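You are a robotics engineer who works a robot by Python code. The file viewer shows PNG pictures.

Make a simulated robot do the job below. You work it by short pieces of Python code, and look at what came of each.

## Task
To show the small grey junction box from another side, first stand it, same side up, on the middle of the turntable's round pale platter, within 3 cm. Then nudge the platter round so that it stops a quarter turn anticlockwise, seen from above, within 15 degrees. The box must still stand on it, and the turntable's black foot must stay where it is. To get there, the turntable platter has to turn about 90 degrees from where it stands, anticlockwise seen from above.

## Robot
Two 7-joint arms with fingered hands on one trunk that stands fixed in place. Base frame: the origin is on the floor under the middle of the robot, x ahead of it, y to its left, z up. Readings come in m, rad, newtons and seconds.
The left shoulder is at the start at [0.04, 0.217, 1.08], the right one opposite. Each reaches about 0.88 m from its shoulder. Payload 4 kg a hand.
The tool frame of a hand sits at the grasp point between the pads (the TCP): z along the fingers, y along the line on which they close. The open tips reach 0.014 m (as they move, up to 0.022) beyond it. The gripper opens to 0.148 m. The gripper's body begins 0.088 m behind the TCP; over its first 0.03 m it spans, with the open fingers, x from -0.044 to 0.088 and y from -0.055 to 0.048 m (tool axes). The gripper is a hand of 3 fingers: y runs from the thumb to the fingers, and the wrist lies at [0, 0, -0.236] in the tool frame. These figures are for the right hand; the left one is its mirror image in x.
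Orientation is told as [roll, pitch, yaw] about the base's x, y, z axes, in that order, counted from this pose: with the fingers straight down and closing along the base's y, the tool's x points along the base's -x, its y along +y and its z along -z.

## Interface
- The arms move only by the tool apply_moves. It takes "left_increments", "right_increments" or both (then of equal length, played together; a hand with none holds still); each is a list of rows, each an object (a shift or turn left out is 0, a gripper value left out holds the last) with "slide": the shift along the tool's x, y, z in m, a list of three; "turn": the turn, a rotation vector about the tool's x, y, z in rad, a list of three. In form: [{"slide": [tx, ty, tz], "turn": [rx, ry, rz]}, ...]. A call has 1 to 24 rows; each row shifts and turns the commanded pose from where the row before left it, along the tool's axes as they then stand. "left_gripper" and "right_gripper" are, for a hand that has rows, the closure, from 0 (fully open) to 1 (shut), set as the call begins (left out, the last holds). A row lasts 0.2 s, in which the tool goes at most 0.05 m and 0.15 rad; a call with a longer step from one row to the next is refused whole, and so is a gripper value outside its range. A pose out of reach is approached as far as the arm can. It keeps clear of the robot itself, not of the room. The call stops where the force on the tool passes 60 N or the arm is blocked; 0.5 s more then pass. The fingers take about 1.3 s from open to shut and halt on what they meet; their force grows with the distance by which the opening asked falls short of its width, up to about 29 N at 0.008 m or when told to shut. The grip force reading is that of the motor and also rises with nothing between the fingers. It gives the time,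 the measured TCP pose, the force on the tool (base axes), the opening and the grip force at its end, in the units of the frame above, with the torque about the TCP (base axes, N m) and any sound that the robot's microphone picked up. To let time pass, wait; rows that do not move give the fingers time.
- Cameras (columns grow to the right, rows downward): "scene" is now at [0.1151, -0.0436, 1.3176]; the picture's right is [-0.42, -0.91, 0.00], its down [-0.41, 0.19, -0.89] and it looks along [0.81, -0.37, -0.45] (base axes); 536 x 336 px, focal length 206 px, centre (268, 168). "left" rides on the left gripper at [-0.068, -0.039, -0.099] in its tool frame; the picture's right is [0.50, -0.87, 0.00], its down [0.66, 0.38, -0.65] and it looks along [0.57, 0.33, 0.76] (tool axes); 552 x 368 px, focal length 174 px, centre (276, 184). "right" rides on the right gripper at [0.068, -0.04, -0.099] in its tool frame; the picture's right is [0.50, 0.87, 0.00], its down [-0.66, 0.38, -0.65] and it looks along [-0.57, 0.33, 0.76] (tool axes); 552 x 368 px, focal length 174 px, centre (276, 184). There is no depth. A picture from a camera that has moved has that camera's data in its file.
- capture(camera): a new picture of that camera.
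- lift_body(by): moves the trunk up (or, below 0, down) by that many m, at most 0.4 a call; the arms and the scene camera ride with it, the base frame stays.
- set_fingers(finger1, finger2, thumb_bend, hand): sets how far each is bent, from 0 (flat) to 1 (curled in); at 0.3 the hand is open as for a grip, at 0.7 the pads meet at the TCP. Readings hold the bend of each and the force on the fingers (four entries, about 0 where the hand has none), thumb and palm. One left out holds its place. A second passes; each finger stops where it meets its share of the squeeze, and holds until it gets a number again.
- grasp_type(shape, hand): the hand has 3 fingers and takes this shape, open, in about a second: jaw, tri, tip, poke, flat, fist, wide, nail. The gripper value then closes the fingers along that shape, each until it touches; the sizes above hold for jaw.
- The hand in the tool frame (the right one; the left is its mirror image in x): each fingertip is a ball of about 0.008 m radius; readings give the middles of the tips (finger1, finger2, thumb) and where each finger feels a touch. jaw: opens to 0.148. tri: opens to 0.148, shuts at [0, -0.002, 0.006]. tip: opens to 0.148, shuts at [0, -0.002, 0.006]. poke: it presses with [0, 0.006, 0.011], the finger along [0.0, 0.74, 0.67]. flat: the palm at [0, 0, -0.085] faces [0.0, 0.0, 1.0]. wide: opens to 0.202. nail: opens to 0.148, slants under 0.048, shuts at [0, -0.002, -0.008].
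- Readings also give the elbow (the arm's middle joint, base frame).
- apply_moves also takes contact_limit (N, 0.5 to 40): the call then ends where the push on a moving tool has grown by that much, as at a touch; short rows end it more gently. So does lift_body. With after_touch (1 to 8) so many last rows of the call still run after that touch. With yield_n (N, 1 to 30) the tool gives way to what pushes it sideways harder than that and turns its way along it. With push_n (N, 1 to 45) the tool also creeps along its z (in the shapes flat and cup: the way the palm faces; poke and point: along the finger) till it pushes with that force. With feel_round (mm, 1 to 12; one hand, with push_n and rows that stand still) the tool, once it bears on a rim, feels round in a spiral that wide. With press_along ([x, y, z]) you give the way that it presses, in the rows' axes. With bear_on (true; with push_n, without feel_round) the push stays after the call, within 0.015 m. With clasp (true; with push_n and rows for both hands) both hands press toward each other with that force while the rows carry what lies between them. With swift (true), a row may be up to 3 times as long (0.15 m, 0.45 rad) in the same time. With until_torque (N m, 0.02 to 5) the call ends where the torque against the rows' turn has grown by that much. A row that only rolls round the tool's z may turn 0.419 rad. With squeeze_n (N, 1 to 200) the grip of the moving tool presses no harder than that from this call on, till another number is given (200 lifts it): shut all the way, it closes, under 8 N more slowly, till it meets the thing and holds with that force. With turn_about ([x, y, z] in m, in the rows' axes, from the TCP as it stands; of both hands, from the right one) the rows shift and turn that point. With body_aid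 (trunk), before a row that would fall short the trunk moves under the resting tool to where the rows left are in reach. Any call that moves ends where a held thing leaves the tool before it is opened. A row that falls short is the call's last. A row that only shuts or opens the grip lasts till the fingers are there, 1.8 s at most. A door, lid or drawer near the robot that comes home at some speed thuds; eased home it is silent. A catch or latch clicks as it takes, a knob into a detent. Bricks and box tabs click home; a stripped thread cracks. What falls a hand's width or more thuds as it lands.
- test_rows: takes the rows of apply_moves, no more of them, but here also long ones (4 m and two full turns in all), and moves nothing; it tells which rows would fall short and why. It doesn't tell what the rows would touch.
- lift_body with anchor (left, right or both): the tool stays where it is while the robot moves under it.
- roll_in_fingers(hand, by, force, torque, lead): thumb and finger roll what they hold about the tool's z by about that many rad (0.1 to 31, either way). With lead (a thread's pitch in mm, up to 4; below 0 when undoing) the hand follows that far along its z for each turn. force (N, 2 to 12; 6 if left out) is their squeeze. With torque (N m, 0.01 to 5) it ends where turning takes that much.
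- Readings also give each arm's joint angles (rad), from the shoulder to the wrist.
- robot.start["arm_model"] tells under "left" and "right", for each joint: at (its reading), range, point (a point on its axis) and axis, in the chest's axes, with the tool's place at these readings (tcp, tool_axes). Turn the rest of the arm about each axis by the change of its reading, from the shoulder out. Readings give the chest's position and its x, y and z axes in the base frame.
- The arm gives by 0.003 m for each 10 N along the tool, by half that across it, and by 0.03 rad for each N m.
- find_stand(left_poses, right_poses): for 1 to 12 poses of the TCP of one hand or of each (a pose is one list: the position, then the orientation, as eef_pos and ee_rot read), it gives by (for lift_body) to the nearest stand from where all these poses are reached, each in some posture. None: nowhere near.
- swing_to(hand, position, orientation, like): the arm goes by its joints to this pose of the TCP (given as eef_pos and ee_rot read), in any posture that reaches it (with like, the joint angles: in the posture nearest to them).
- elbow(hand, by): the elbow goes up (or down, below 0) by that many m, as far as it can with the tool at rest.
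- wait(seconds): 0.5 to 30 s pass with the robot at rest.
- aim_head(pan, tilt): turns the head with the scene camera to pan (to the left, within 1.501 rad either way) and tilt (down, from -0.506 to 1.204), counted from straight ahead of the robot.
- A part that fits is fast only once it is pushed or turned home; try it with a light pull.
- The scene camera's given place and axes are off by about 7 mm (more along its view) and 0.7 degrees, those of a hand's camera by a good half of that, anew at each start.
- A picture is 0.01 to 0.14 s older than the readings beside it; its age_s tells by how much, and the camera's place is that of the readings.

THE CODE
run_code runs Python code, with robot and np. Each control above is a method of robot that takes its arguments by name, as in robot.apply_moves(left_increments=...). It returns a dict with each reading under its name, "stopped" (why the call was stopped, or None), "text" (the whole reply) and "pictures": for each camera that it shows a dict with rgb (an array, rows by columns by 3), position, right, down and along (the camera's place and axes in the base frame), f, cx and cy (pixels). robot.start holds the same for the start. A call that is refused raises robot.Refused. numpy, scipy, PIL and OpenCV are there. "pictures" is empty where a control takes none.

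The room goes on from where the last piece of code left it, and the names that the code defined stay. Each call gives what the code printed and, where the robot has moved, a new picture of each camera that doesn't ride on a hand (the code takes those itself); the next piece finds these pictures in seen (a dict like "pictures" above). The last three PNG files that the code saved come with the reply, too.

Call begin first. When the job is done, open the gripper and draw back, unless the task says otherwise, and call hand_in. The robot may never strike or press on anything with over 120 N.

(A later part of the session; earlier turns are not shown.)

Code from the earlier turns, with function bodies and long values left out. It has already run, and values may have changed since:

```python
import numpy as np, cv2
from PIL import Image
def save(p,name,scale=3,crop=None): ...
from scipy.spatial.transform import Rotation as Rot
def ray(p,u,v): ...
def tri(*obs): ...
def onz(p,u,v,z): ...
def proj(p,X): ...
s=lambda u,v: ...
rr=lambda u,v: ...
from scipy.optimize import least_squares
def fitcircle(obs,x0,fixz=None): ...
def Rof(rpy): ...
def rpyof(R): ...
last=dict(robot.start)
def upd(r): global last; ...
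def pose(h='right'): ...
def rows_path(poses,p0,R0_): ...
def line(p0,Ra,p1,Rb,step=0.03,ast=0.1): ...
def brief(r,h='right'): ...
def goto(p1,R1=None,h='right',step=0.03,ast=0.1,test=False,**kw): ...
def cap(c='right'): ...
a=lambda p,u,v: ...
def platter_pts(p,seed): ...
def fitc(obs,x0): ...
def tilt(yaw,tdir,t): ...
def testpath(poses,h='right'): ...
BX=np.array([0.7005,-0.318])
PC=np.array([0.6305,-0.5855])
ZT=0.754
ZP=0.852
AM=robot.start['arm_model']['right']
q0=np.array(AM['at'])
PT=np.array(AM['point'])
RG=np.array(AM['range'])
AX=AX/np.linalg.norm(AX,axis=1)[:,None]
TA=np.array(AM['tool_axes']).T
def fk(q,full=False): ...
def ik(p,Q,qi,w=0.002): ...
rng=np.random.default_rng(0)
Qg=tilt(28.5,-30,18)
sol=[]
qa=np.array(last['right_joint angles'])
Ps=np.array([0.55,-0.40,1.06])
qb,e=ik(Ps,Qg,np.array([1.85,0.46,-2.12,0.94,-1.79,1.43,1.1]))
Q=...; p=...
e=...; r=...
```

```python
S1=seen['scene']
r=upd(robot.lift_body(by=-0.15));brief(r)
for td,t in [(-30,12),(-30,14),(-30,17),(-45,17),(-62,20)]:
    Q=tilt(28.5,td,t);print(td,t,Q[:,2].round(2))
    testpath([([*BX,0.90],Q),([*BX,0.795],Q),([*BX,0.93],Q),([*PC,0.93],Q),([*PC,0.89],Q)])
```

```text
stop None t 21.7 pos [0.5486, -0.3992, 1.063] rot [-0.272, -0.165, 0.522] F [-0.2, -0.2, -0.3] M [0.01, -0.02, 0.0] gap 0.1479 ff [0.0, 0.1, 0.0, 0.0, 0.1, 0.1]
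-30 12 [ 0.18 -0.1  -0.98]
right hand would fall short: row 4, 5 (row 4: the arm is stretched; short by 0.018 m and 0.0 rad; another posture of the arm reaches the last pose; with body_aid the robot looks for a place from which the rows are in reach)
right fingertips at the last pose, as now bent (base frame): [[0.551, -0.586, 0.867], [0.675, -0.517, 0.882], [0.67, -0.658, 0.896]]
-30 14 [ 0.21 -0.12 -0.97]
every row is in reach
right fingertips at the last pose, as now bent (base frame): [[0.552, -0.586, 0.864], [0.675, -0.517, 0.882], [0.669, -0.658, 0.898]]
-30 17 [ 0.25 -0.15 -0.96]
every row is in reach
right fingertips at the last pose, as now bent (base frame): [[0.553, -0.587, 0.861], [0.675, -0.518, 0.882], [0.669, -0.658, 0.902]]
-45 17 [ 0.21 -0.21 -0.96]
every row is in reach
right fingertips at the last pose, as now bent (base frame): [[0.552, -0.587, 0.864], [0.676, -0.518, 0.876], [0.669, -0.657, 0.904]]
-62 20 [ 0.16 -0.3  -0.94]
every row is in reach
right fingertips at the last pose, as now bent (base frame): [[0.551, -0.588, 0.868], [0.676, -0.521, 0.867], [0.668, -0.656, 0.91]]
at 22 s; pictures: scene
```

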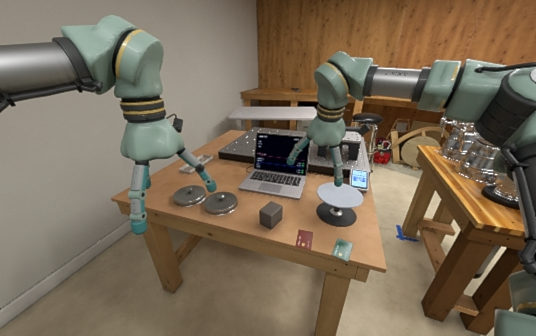

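```python
Qg=tilt(28.5,-61.5,20)
r=goto([*BX,0.95],Qg)
r=goto([*BX,0.885],Qg,right_gripper=0.1,step=0.02)
print(r['right_fingertips'],r['right_joint angles'])
R4=cap()
def boxcorners(c,yaw,L,W,z0,z1):
    u=np.array([np.cos(np.radians(yaw)),np.sin(np.radians(yaw))]);v=np.array([-u[1],u[0]])
    return np.array([[*(c+a*u*L/2+b*v*W/2),z] for z in (z0,z1) for a,b in((1,1),(1,-1),(-1,-1),(-1,1))])
def draw(p,name,pts=(),box=None,scale=2.5,crop=None):
    im=cv2.resize(p['rgb'],None,fx=scale,fy=scale,interpolation=cv2.INTER_CUBIC)
    for X in pts:
        u=proj(p,X)*scale;cv2.circle(im,(int(u[0]),int(u[1])),3,(255,0,0),-1)
    if box is not None:
        for u in proj(p,box)*scale: cv2.circle(im,(int(u[0]),int(u[1])),3,(255,255,0),-1)
    im=Image.fromarray(im)
    if crop: im=im.crop([int(c*scale) for c in crop])
    im.save(name)
def tips():
    p,R=pose();return [p+R@np.array(t) for t in last['right_fingertips']]
draw(R4,'r.png',tips(),boxcorners(BX,-61.5,.078,.053,ZT,0.821))
draw(cap('scene'),'s.png',tips(),boxcorners(BX,-61.5,.078,.053,ZT,0.821),6,(200,110,400,260))
```

```text
stop None t 24.5 pos [0.703, -0.3196, 0.9465] rot [-0.349, 0.004, 0.494] F [-0.7, -0.7, 0.1] M [-0.02, -0.03, -0.04] gap 0.1479 ff [0.0, 0.0, 0.1, 0.0, 0.0, 0.0]
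stop None t 26.5 pos [0.6997, -0.3181, 0.8857] rot [-0.349, 0.004, 0.494] F [-0.6, -0.2, -0.1] M [-0.01, 0.01, -0.03] gap 0.1326 ff [0.0, 0.0, 0.0, 0.0, 0.0, 0.1]
[[0.0651, 0.0367, 0.0065], [-0.0653, 0.037, 0.0059], [0.0009, -0.0743, 0.0059]] [1.812, 0.332, -2.178, 0.792, -1.861, 1.592, 1.018]
at 26 s; pictures: scene, r.png, s.png
```

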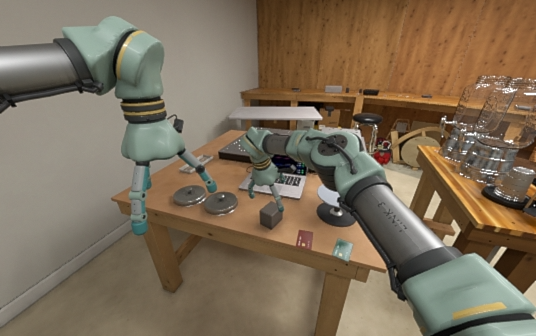

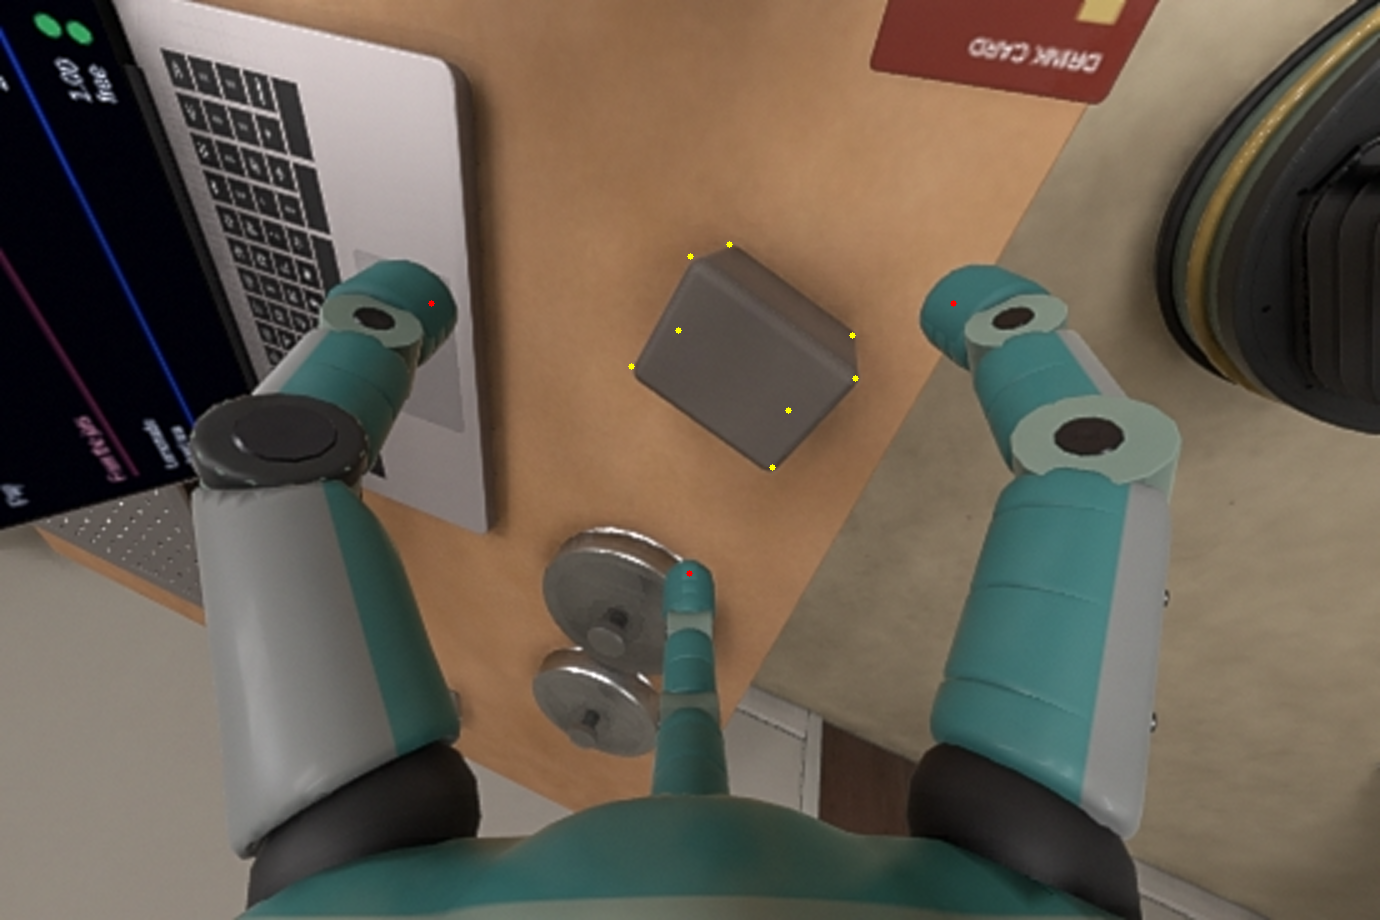

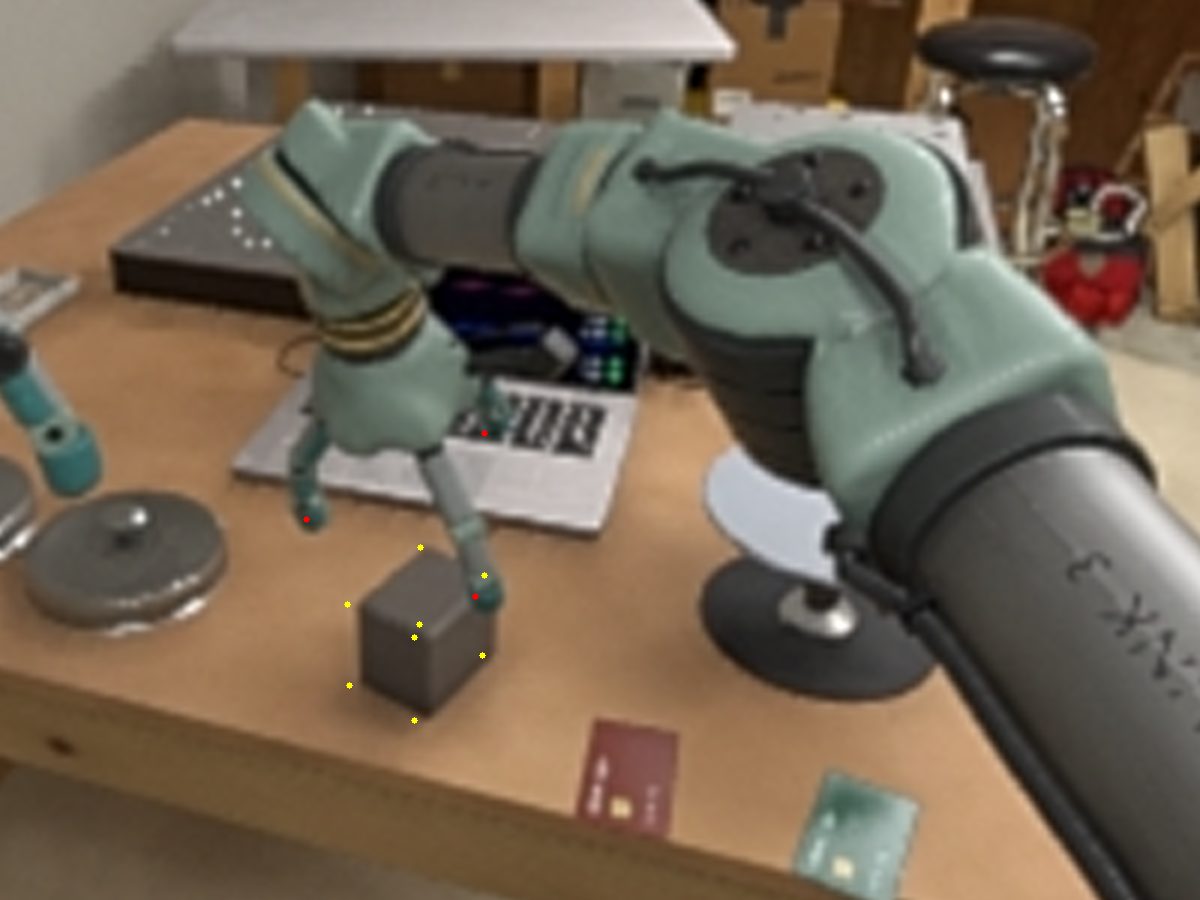

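```python
r=goto([*BX,0.803],Qg,step=0.01,contact_limit=4)
R5=cap();draw(R5,'r.png',tips(),boxcorners(BX,-61.5,.078,.053,ZT,0.821))
print(np.round(tips(),4))
save(cap('scene'),'s.png',8,(220,150,340,250))
```

```text
stop None t 30.4 pos [0.6999, -0.3168, 0.8032] rot [-0.348, -0.007, 0.503] F [-0.9, -0.9, -0.1] M [-0.01, -0.03, -0.01] gap 0.1326 ff [0.0, 0.0, 0.2, 0.0, 0.1, 0.0]
[[ 0.6274 -0.3198  0.7841]
 [ 0.7414 -0.2566  0.7855]
 [ 0.7336 -0.3803  0.823 ]]
at 30 s; pictures: scene, r.png, s.png
```

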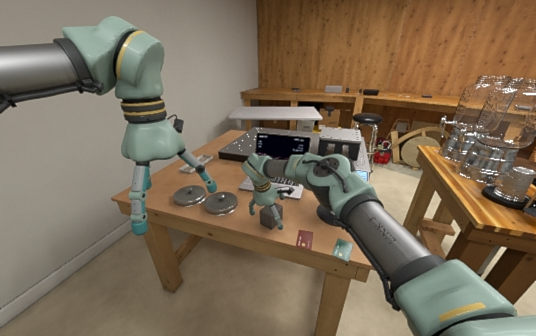

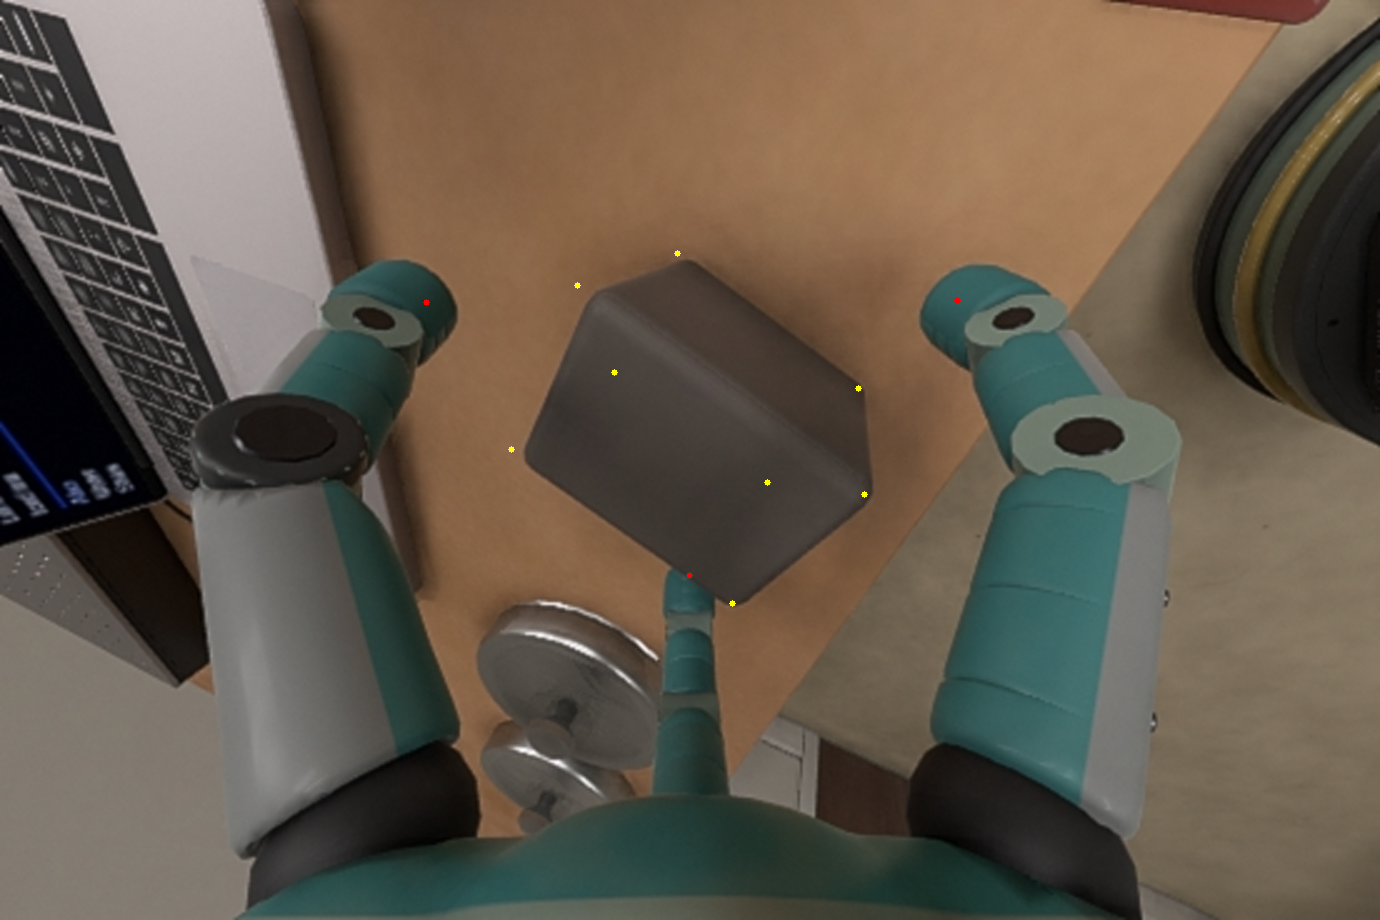

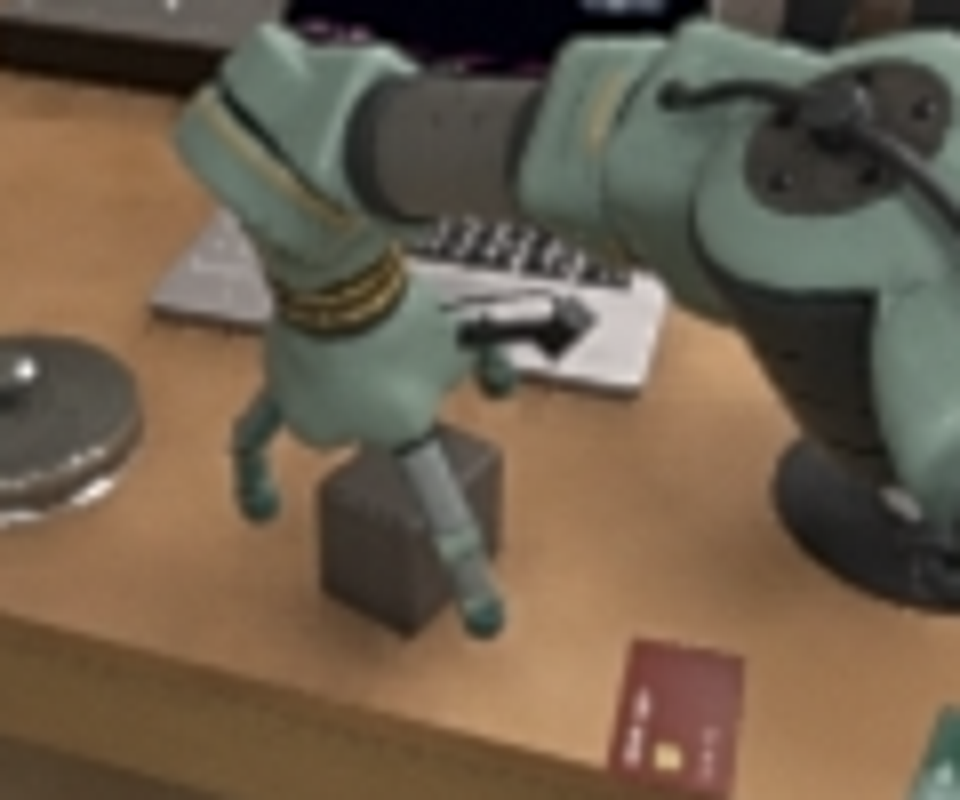

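```python
r=goto([*BX,0.794],Qg,step=0.005,contact_limit=4)
Z=[{'slide':[0,0,0]}]
r=upd(robot.apply_moves(right_increments=Z*10,right_gripper=1.0,squeeze_n=10));brief(r)
print(r['text'])
R6=cap();draw(R6,'r.png',tips(),boxcorners(BX,-61.5,.078,.053,ZT,0.821))
print(np.round(tips(),4))
save(cap('scene'),'s.png',8,(220,150,340,250))
```

```text
stop None t 31.4 pos [0.7019, -0.3179, 0.7938] rot [-0.35, 0.001, 0.494] F [-0.5, 0.6, -0.4] M [-0.02, -0.03, -0.03] gap 0.1326 ff [0.0, 0.0, 0.1, 0.1, 0.0, 0.1]
stop None t 35.7 pos [0.702, -0.3178, 0.7938] rot [-0.348, 0.0, 0.494] F [0.3, 0.5, 0.7] M [0.03, 0.04, 0.0] gap 0.0697 ff [8.0, 7.9, 0.0, 0.0, 8.4, 0.0]
clock: 35.7
left_eef_pos: [0.5096, -0.0034, 1.0855]
left_ee_rot: [0.001, 0.001, 0.0]
left_contact_force: [-0.1, 1.0, 0.3]
left_mean force: [0.02, 0.0, 0.03]
left_moment: [0.02, 0.02, -0.03]
left_finger_gap: 0.1479
left_finger_force: 0.1
left_shape: jaw
left_bend: [0.3, 0.3, 0.3]
left_finger forces: [0.1, 0.0, 0.1, 0.0, 0.1, 0.0]
left_fingertips: [[-0.0714, 0.0403, 0.0062], [0.071, 0.041, 0.0059], [0.0007, -0.0813, 0.0055]]
left_joint angles: [2.126, 0.112, -1.705, 1.206, -1.758, 2.108, -1.199]
left_elbow: [0.3524, 0.2305, 1.2718]
right_eef_pos: [0.702, -0.3178, 0.7938]
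right_ee_rot: [-0.348, 0.0, 0.494]
right_contact_force: [0.3, 0.5, 0.7]
right_mean force: [-0.07, -0.23, 0.18]
right_moment: [0.03, 0.04, 0.0]
right_finger_gap: 0.0697
right_finger_force: 10.1
right_shape: jaw
right_bend: [0.52, 0.52, 0.5]
right_finger forces: [8.0, 7.9, 0.0, 0.0, 8.4, 0.0]
right_fingertips: [[0.0359, 0.0199, 0.0048], [-0.0353, 0.0192, 0.0042], [-0.0005, -0.0439, 0.005]]
right_touch: [[0.03, 0.0198, 0.0052], [-0.0302, 0.0194, 0.0044], [-0.0002, -0.044, -0.0145]]
right_joint angles: [1.642, 0.319, -2.15, 0.742, -1.88, 1.447, 1.108]
right_elbow: [0.3968, -0.3085, 1.0897]
right joints allow a turn about the tool's z of: [1.92, -4.014]
trunk travel left (down, up): [-0.25, 0.256]
chest position: [0.0071, -0.001, 1.082]
chest axes: [[1.0, 0.0, -0.0055], [0.0, 1.0, 0.0009], [0.0055, -0.0009, 1.0]]
head pan, tilt: [-0.431, 0.459]
[[ 0.6623 -0.3198  0.7825]
 [ 0.7252 -0.2864  0.7833]
 [ 0.7228 -0.3554  0.8041]]
at 36 s; pictures: scene, r.png, s.png
```

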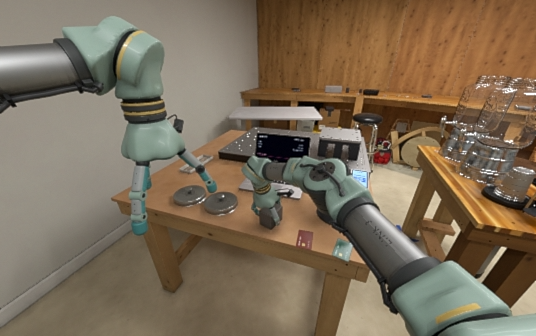

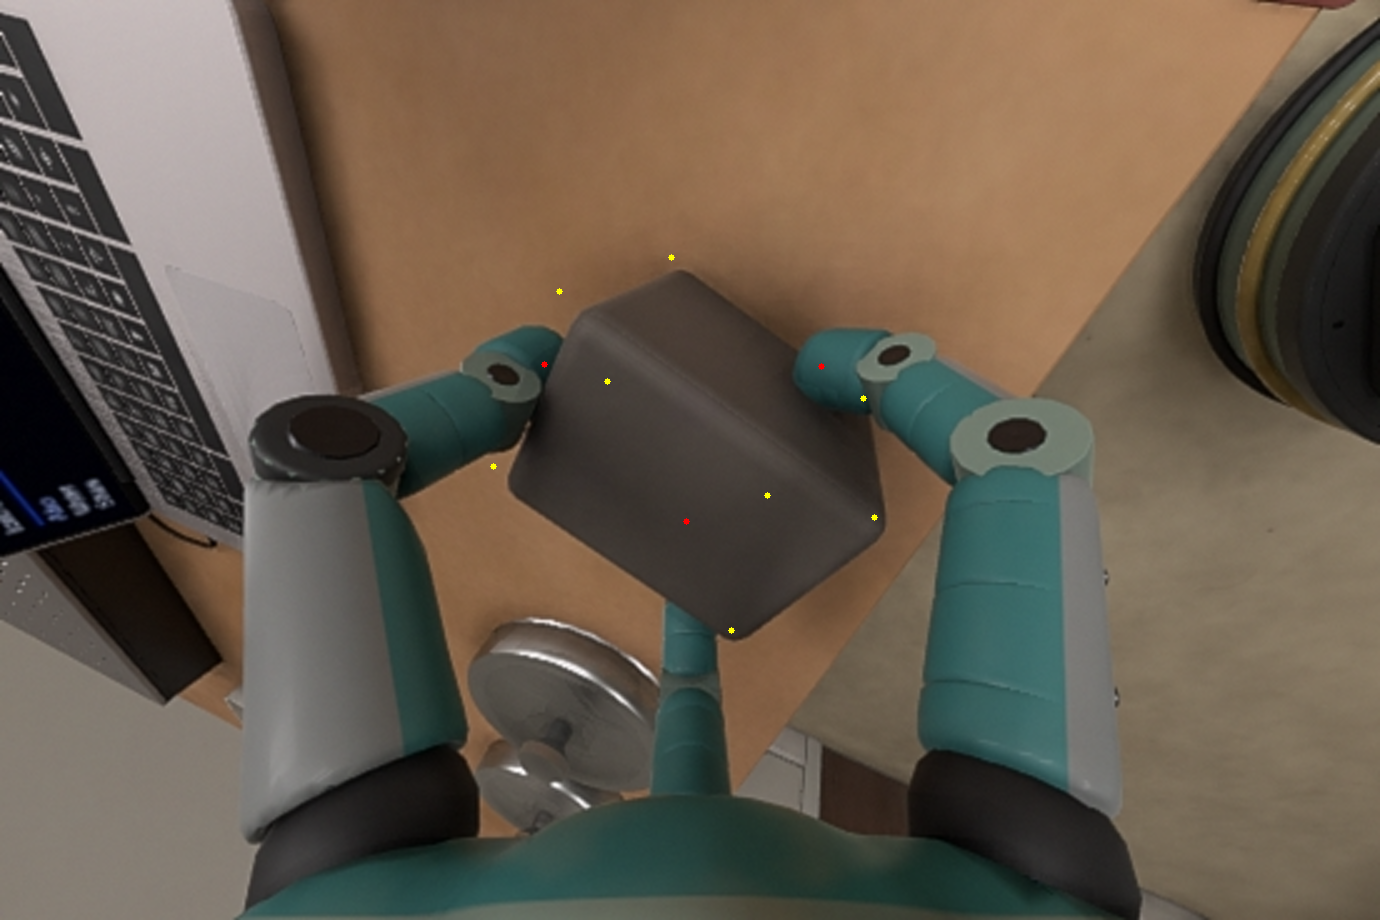

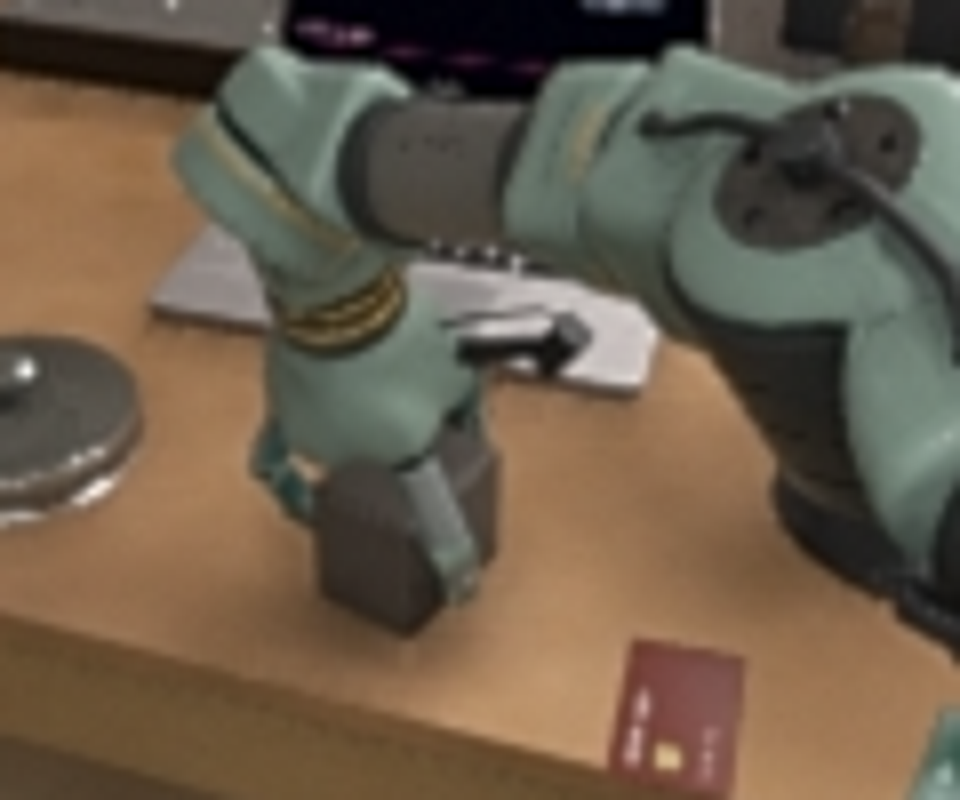

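```python
Pg,Rg=pose()
r=goto(Pg+[0,0,0.025],Qg,step=0.005)
r=upd(robot.wait(seconds=1));print(r['right_mean force'],r['right_touch'],r['right_fingertips'],r['right_finger forces'])
R7=cap();off=pose()[0]-Pg
draw(R7,'r.png',tips(),boxcorners(BX,-61.5,.078,.053,ZT,0.821)+off)
```

```text
stop None t 37.4 pos [0.7015, -0.3186, 0.8192] rot [-0.348, 0.005, 0.496] F [0.0, 0.4, -1.6] M [-0.02, 0.0, 0.03] gap 0.0695 ff [9.6, 9.3, 0.0, 0.0, 7.2, 0.1]
[0.04, -0.43, -1.08] [[0.0307, 0.0211, 0.006], [-0.0298, 0.021, 0.0064], [-0.0002, -0.0377, -0.0006]] [[0.0357, 0.0212, 0.006], [-0.0358, 0.0213, 0.0044], [-0.0005, -0.0434, 0.0061]] [9.6, 9.6, 0.0, 0.1, 7.0, 0.1]
at 38 s; pictures: scene, r.png
```

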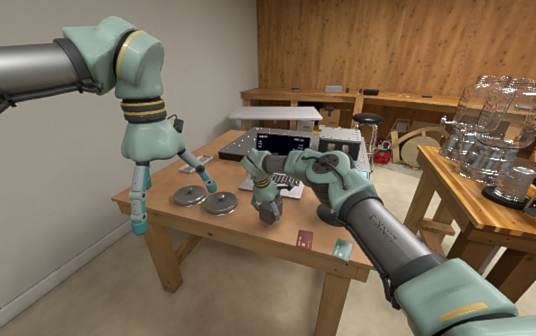

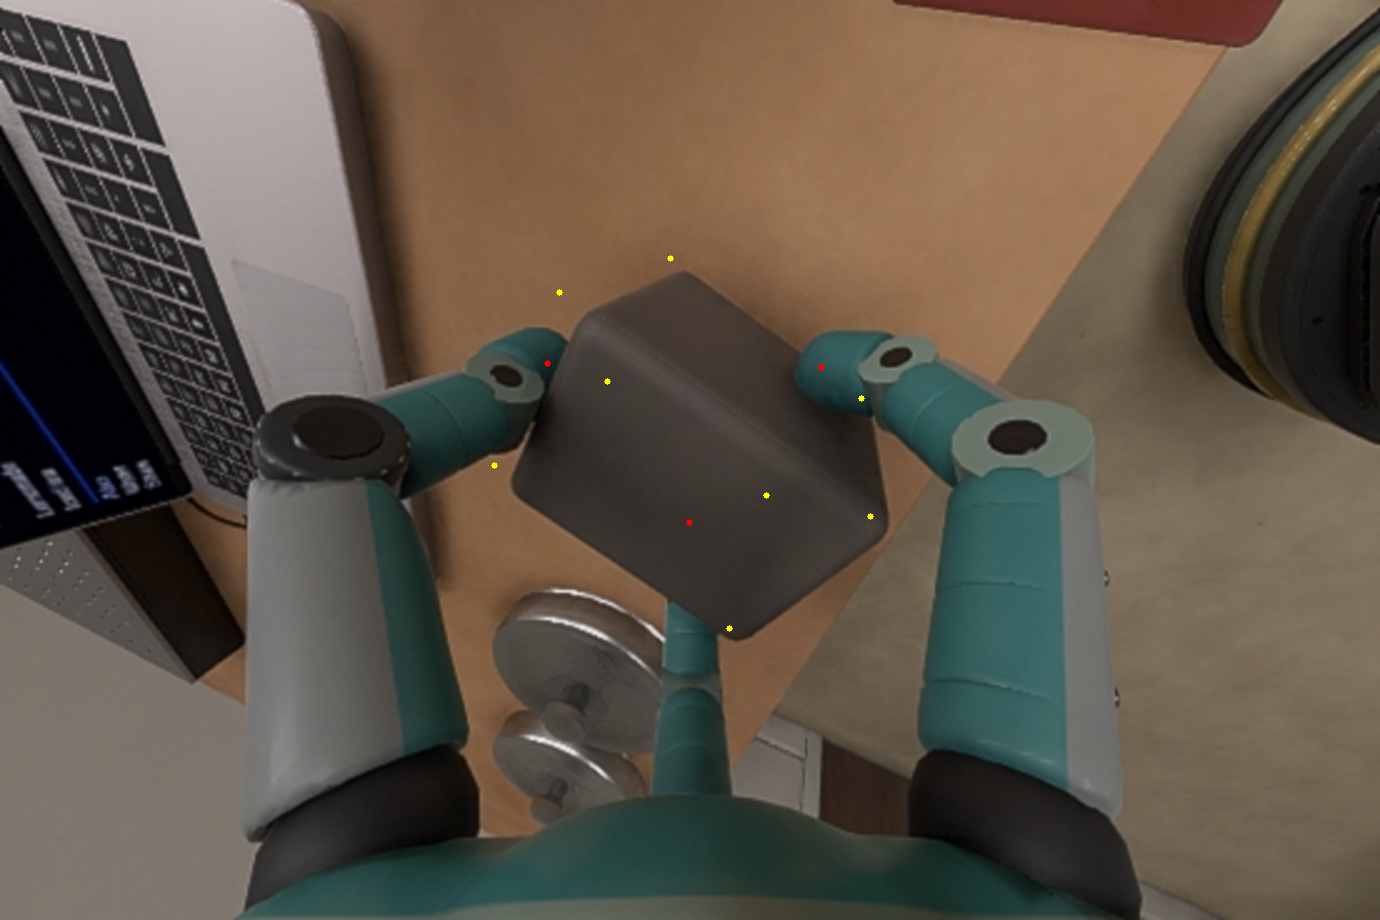

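```python
r=goto([Pg[0],Pg[1],0.935],Qg,step=0.02)
PP=PC+[0.003,-0.004]
r=goto([*PP,0.93],Qg,step=0.02)
print(r['right_joint angles'],r['right_touch'])
R8=cap();off=pose()[0]-Pg
circ=lambda c,z,rad,n=36:[[c[0]+rad*np.cos(t),c[1]+rad*np.sin(t),z] for t in np.linspace(0,2*np.pi,n,endpoint=False)]
draw(R8,'r.png',circ(PC,ZP,.086),boxcorners(BX,-61.5,.078,.053,ZT,0.821)+off)
o8=platter_pts(R8,(280,90))
save(cap('scene'),'s.png',6,(270,130,420,260))
```

```text
stop None t 40.1 pos [0.7009, -0.3183, 0.9359] rot [-0.349, 0.002, 0.503] F [0.3, -0.4, -1.8] M [0.02, 0.03, 0.01] gap 0.0685 ff [10.4, 10.1, 0.0, 0.0, 5.9, 0.1]
stop None t 43.8 pos [0.6322, -0.5879, 0.9292] rot [-0.351, -0.001, 0.498] F [-0.4, 0.8, -1.2] M [0.01, -0.02, 0.0] gap 0.0685 ff [10.2, 10.2, 0.0, 0.0, 4.2, 0.0]
[1.88, 0.74, -2.161, 0.654, -1.88, 1.566, 0.492] [[0.0304, 0.0221, 0.0055], [-0.03, 0.022, 0.006], [-0.0002, -0.0414, -0.015]]
at 44 s; pictures: scene, r.png, s.png
```

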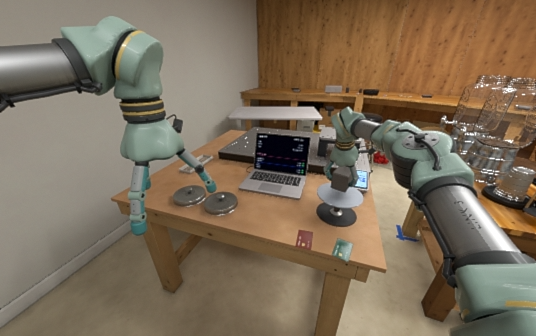

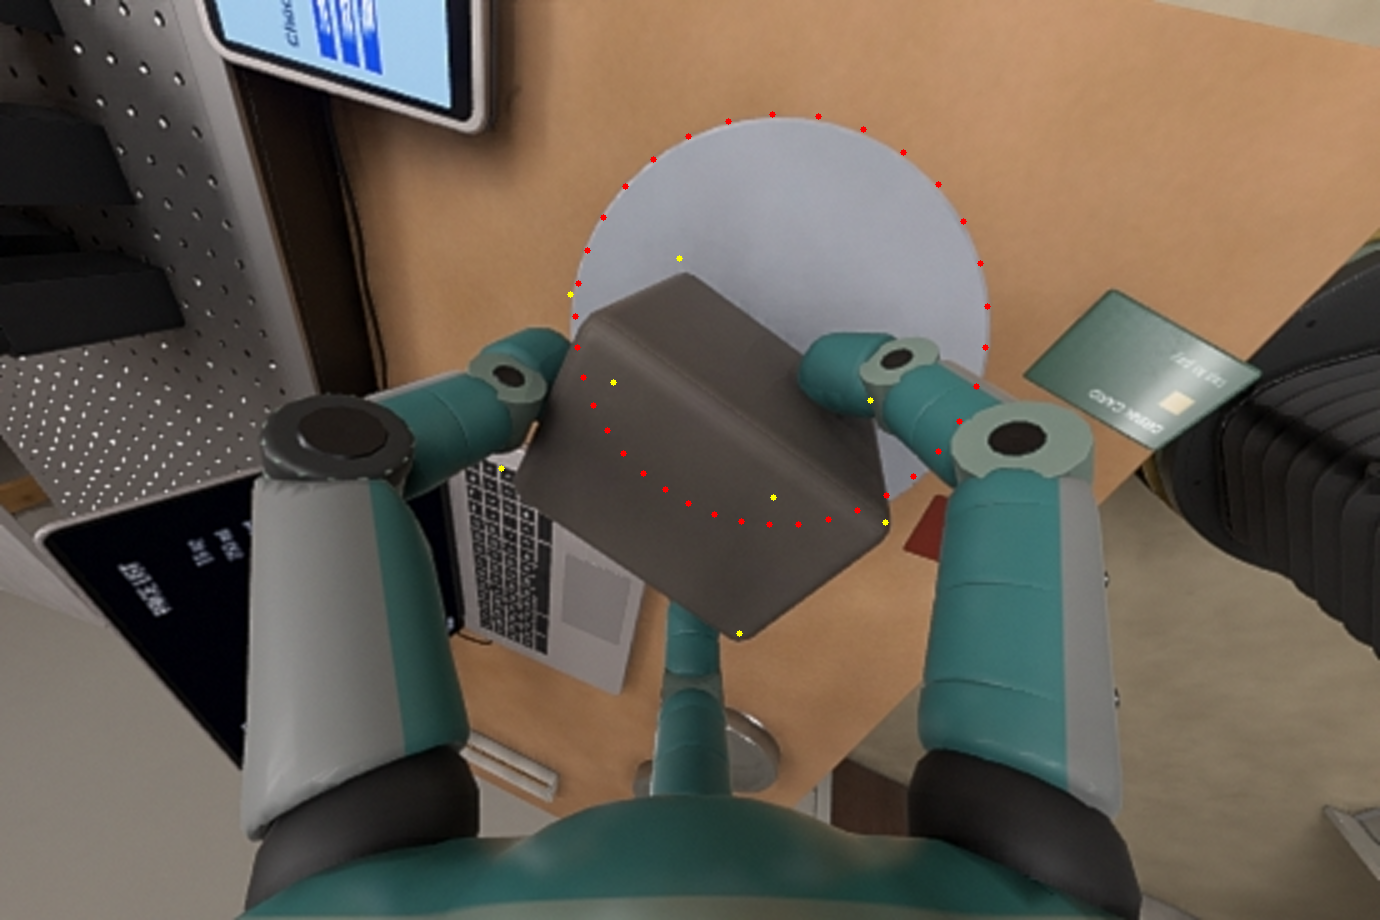

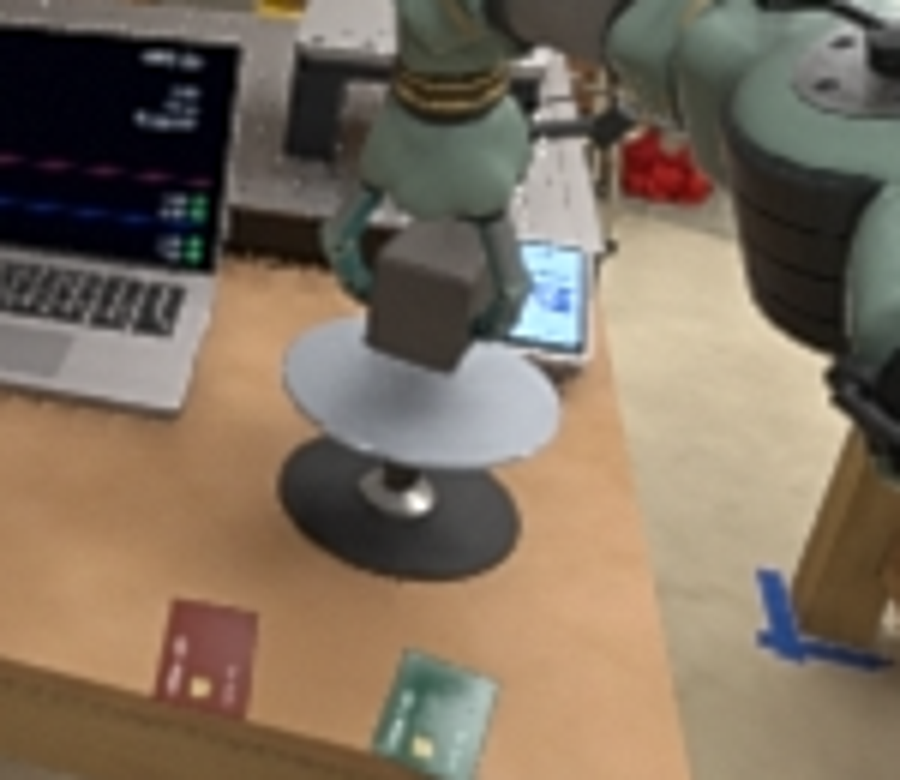

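```python
r=goto([*PP,0.903],Qg,step=0.008,contact_limit=3)
r=goto([*PP,0.886],Qg,step=0.001,contact_limit=2)
r=upd(robot.wait(seconds=0.6));print(r['right_eef_pos'],r['right_mean force'],r['right_touch'],r['right_finger forces'])
R9=cap();off=pose()[0]-Pg
draw(R9,'r.png',circ(PC,ZP,.086),boxcorners(BX,-61.5,.078,.053,ZT,0.821)+off)
save(cap('scene'),'s.png',6,(270,130,420,260))
```

```text
stop None t 45.5 pos [0.634, -0.5909, 0.9038] rot [-0.351, -0.003, 0.498] F [-0.5, -0.6, -1.2] M [0.0, 0.01, 0.02] gap 0.0684 ff [10.3, 10.3, 0.0, 0.0, 4.2, 0.1]
stop stopped in row 12 (right hand): the force on the tool changed by as much as was asked; the commanded pose now lies on the row's line, as far along as the tool got t 48.4 pos [0.6328, -0.5876, 0.8946] rot [-0.346, -0.001, 0.497] F [0.2, 0.2, 0.9] M [0.03, 0.07, 0.03] gap 0.0684 ff [10.9, 10.4, 0.0, 0.0, 4.2, 0.1]
[0.6327, -0.5871, 0.8945] [0.16, -0.18, 0.47] [[0.0299, 0.0225, 0.006], [-0.0305, 0.0221, 0.0067], [0.0001, -0.0409, -0.0135]] [10.6, 10.5, 0.1, 0.0, 4.2, 0.0]
at 49 s; pictures: scene, r.png, s.png
```

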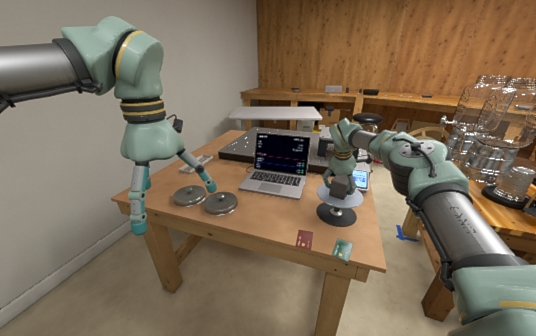

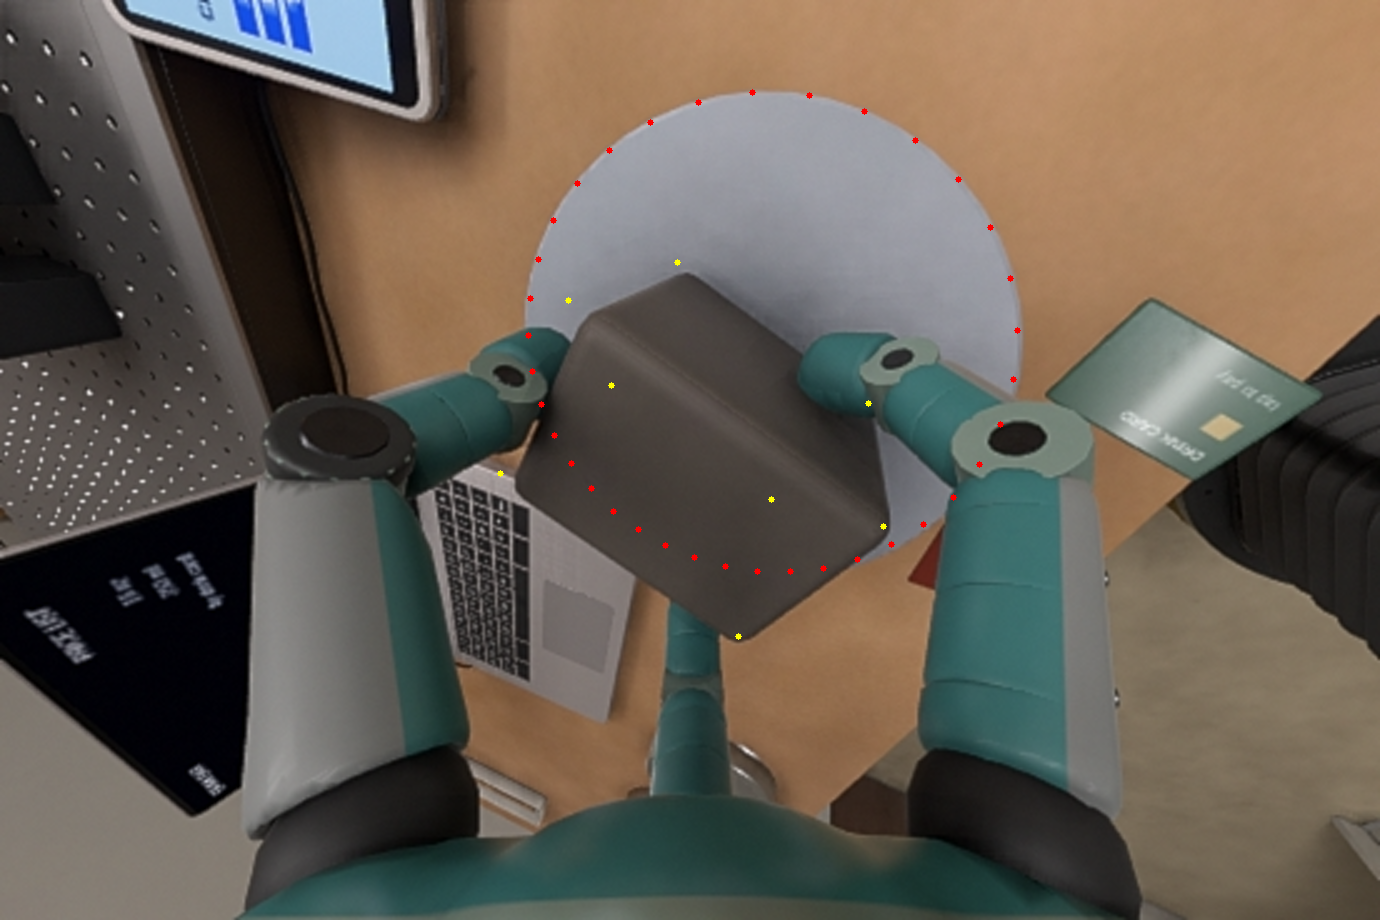

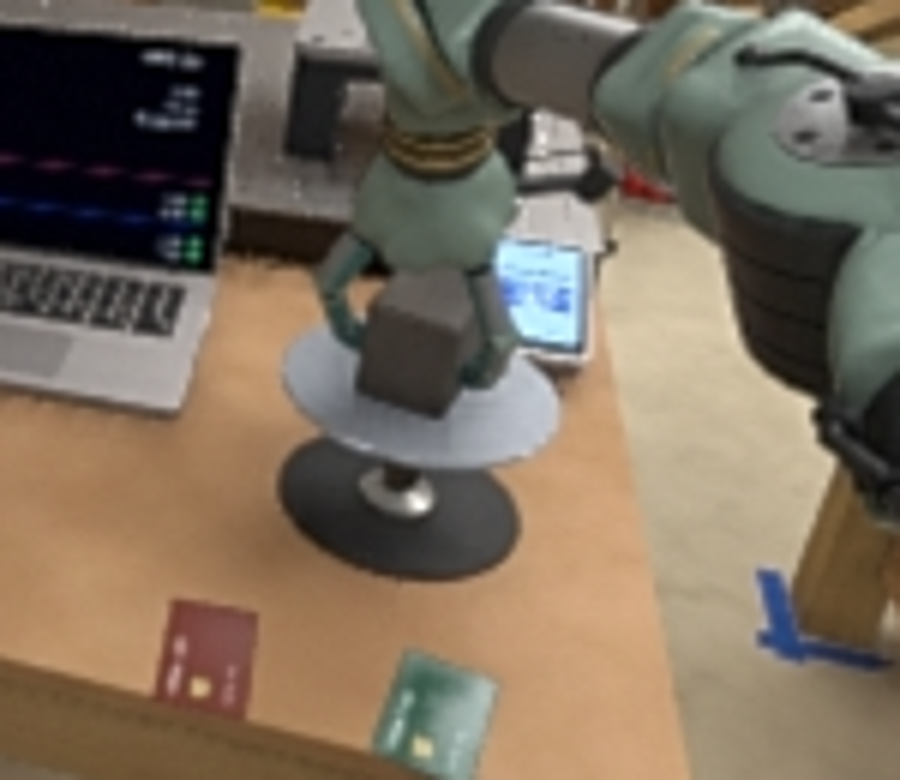

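```python
r=upd(robot.apply_moves(right_increments=Z*4,squeeze_n=2));brief(r)
r=upd(robot.apply_moves(right_increments=Z*4,right_gripper=0.4));brief(r)
r=upd(robot.apply_moves(right_increments=Z*4,right_gripper=0.15));brief(r)
R10=cap();off=pose()[0]-Pg
draw(R10,'r.png',circ(PC,ZP,.086),boxcorners(BX,-61.5,.078,.053,ZT,0.821)+off)
```

```text
stop None t 50.4 pos [0.633, -0.5876, 0.8947] rot [-0.345, 0.0, 0.497] F [-1.3, -0.1, -0.1] M [0.02, 0.05, -0.02] gap 0.0716 ff [2.3, 2.0, 0.1, 0.0, 0.4, 0.0]
stop None t 51.9 pos [0.6332, -0.5877, 0.8946] rot [-0.345, 0.0, 0.497] F [0.9, -0.2, 0.8] M [-0.02, 0.01, -0.02] gap 0.0883 ff [0.1, 0.0, 0.0, 0.0, 0.0, 0.0]
stop None t 53.5 pos [0.6333, -0.5877, 0.8945] rot [-0.345, 0.0, 0.497] F [-0.5, 0.0, 0.1] M [0.01, 0.02, -0.01] gap 0.1256 ff [0.0, 0.0, 0.1, 0.0, 0.0, 0.0]
at 54 s; pictures: scene, r.png
```

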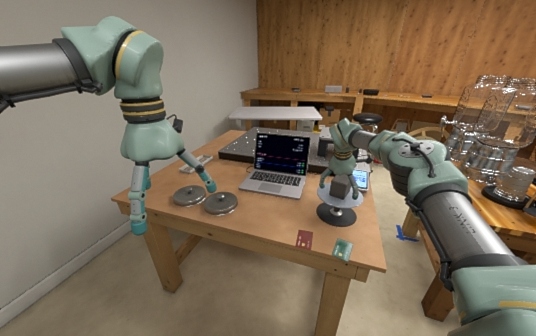

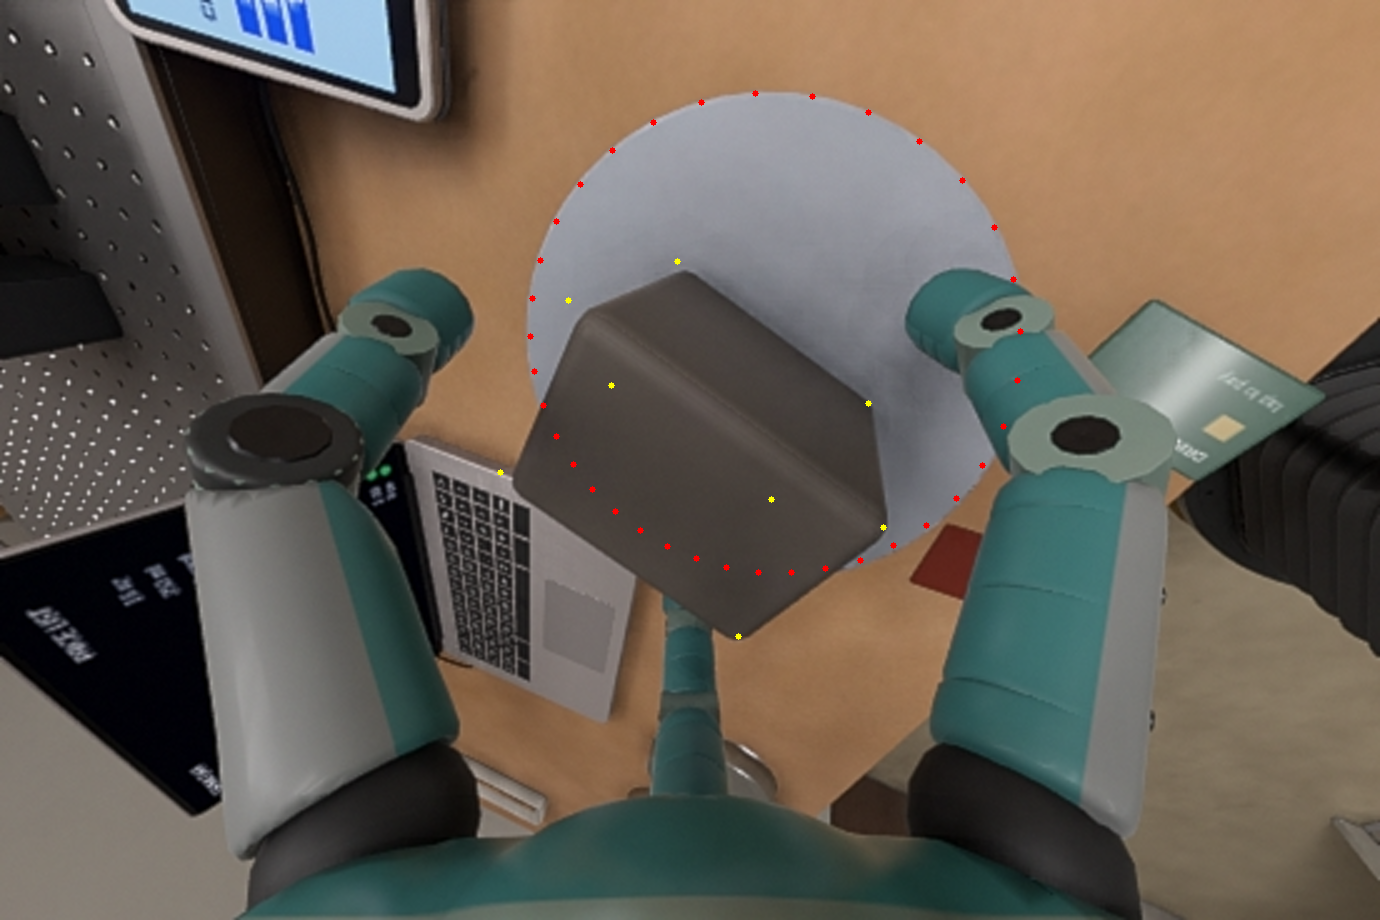

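```python
p,_=pose()
r=goto(p+[-0.005,0.005,0.075],Qg,step=0.012)
PV=np.array([0.585,-0.565,1.0])
r=goto(PV,Qg,step=0.02,right_gripper=0.0,squeeze_n=200)
V0=cap()
draw(V0,'r.png',circ(PC,ZP,.086),boxcorners(PC,-61.5,.076,.053,ZP+.002,ZP+0.068))
SV0=cap('scene');save(SV0,'s.png',6,(270,130,420,260))
```

```text
stop None t 55.4 pos [0.6287, -0.5842, 0.969] rot [-0.345, -0.001, 0.497] F [-0.1, 0.1, -0.1] M [0.02, 0.02, -0.04] gap 0.1256 ff [0.0, 0.0, 0.1, 0.1, 0.0, 0.1]
stop None t 57.3 pos [0.5857, -0.5643, 1.0002] rot [-0.354, 0.005, 0.497] F [-0.5, 0.9, -0.1] M [-0.03, -0.02, -0.03] gap 0.148 ff [0.1, 0.0, 0.1, 0.1, 0.0, 0.0]
at 57 s; pictures: scene, r.png, s.png
```

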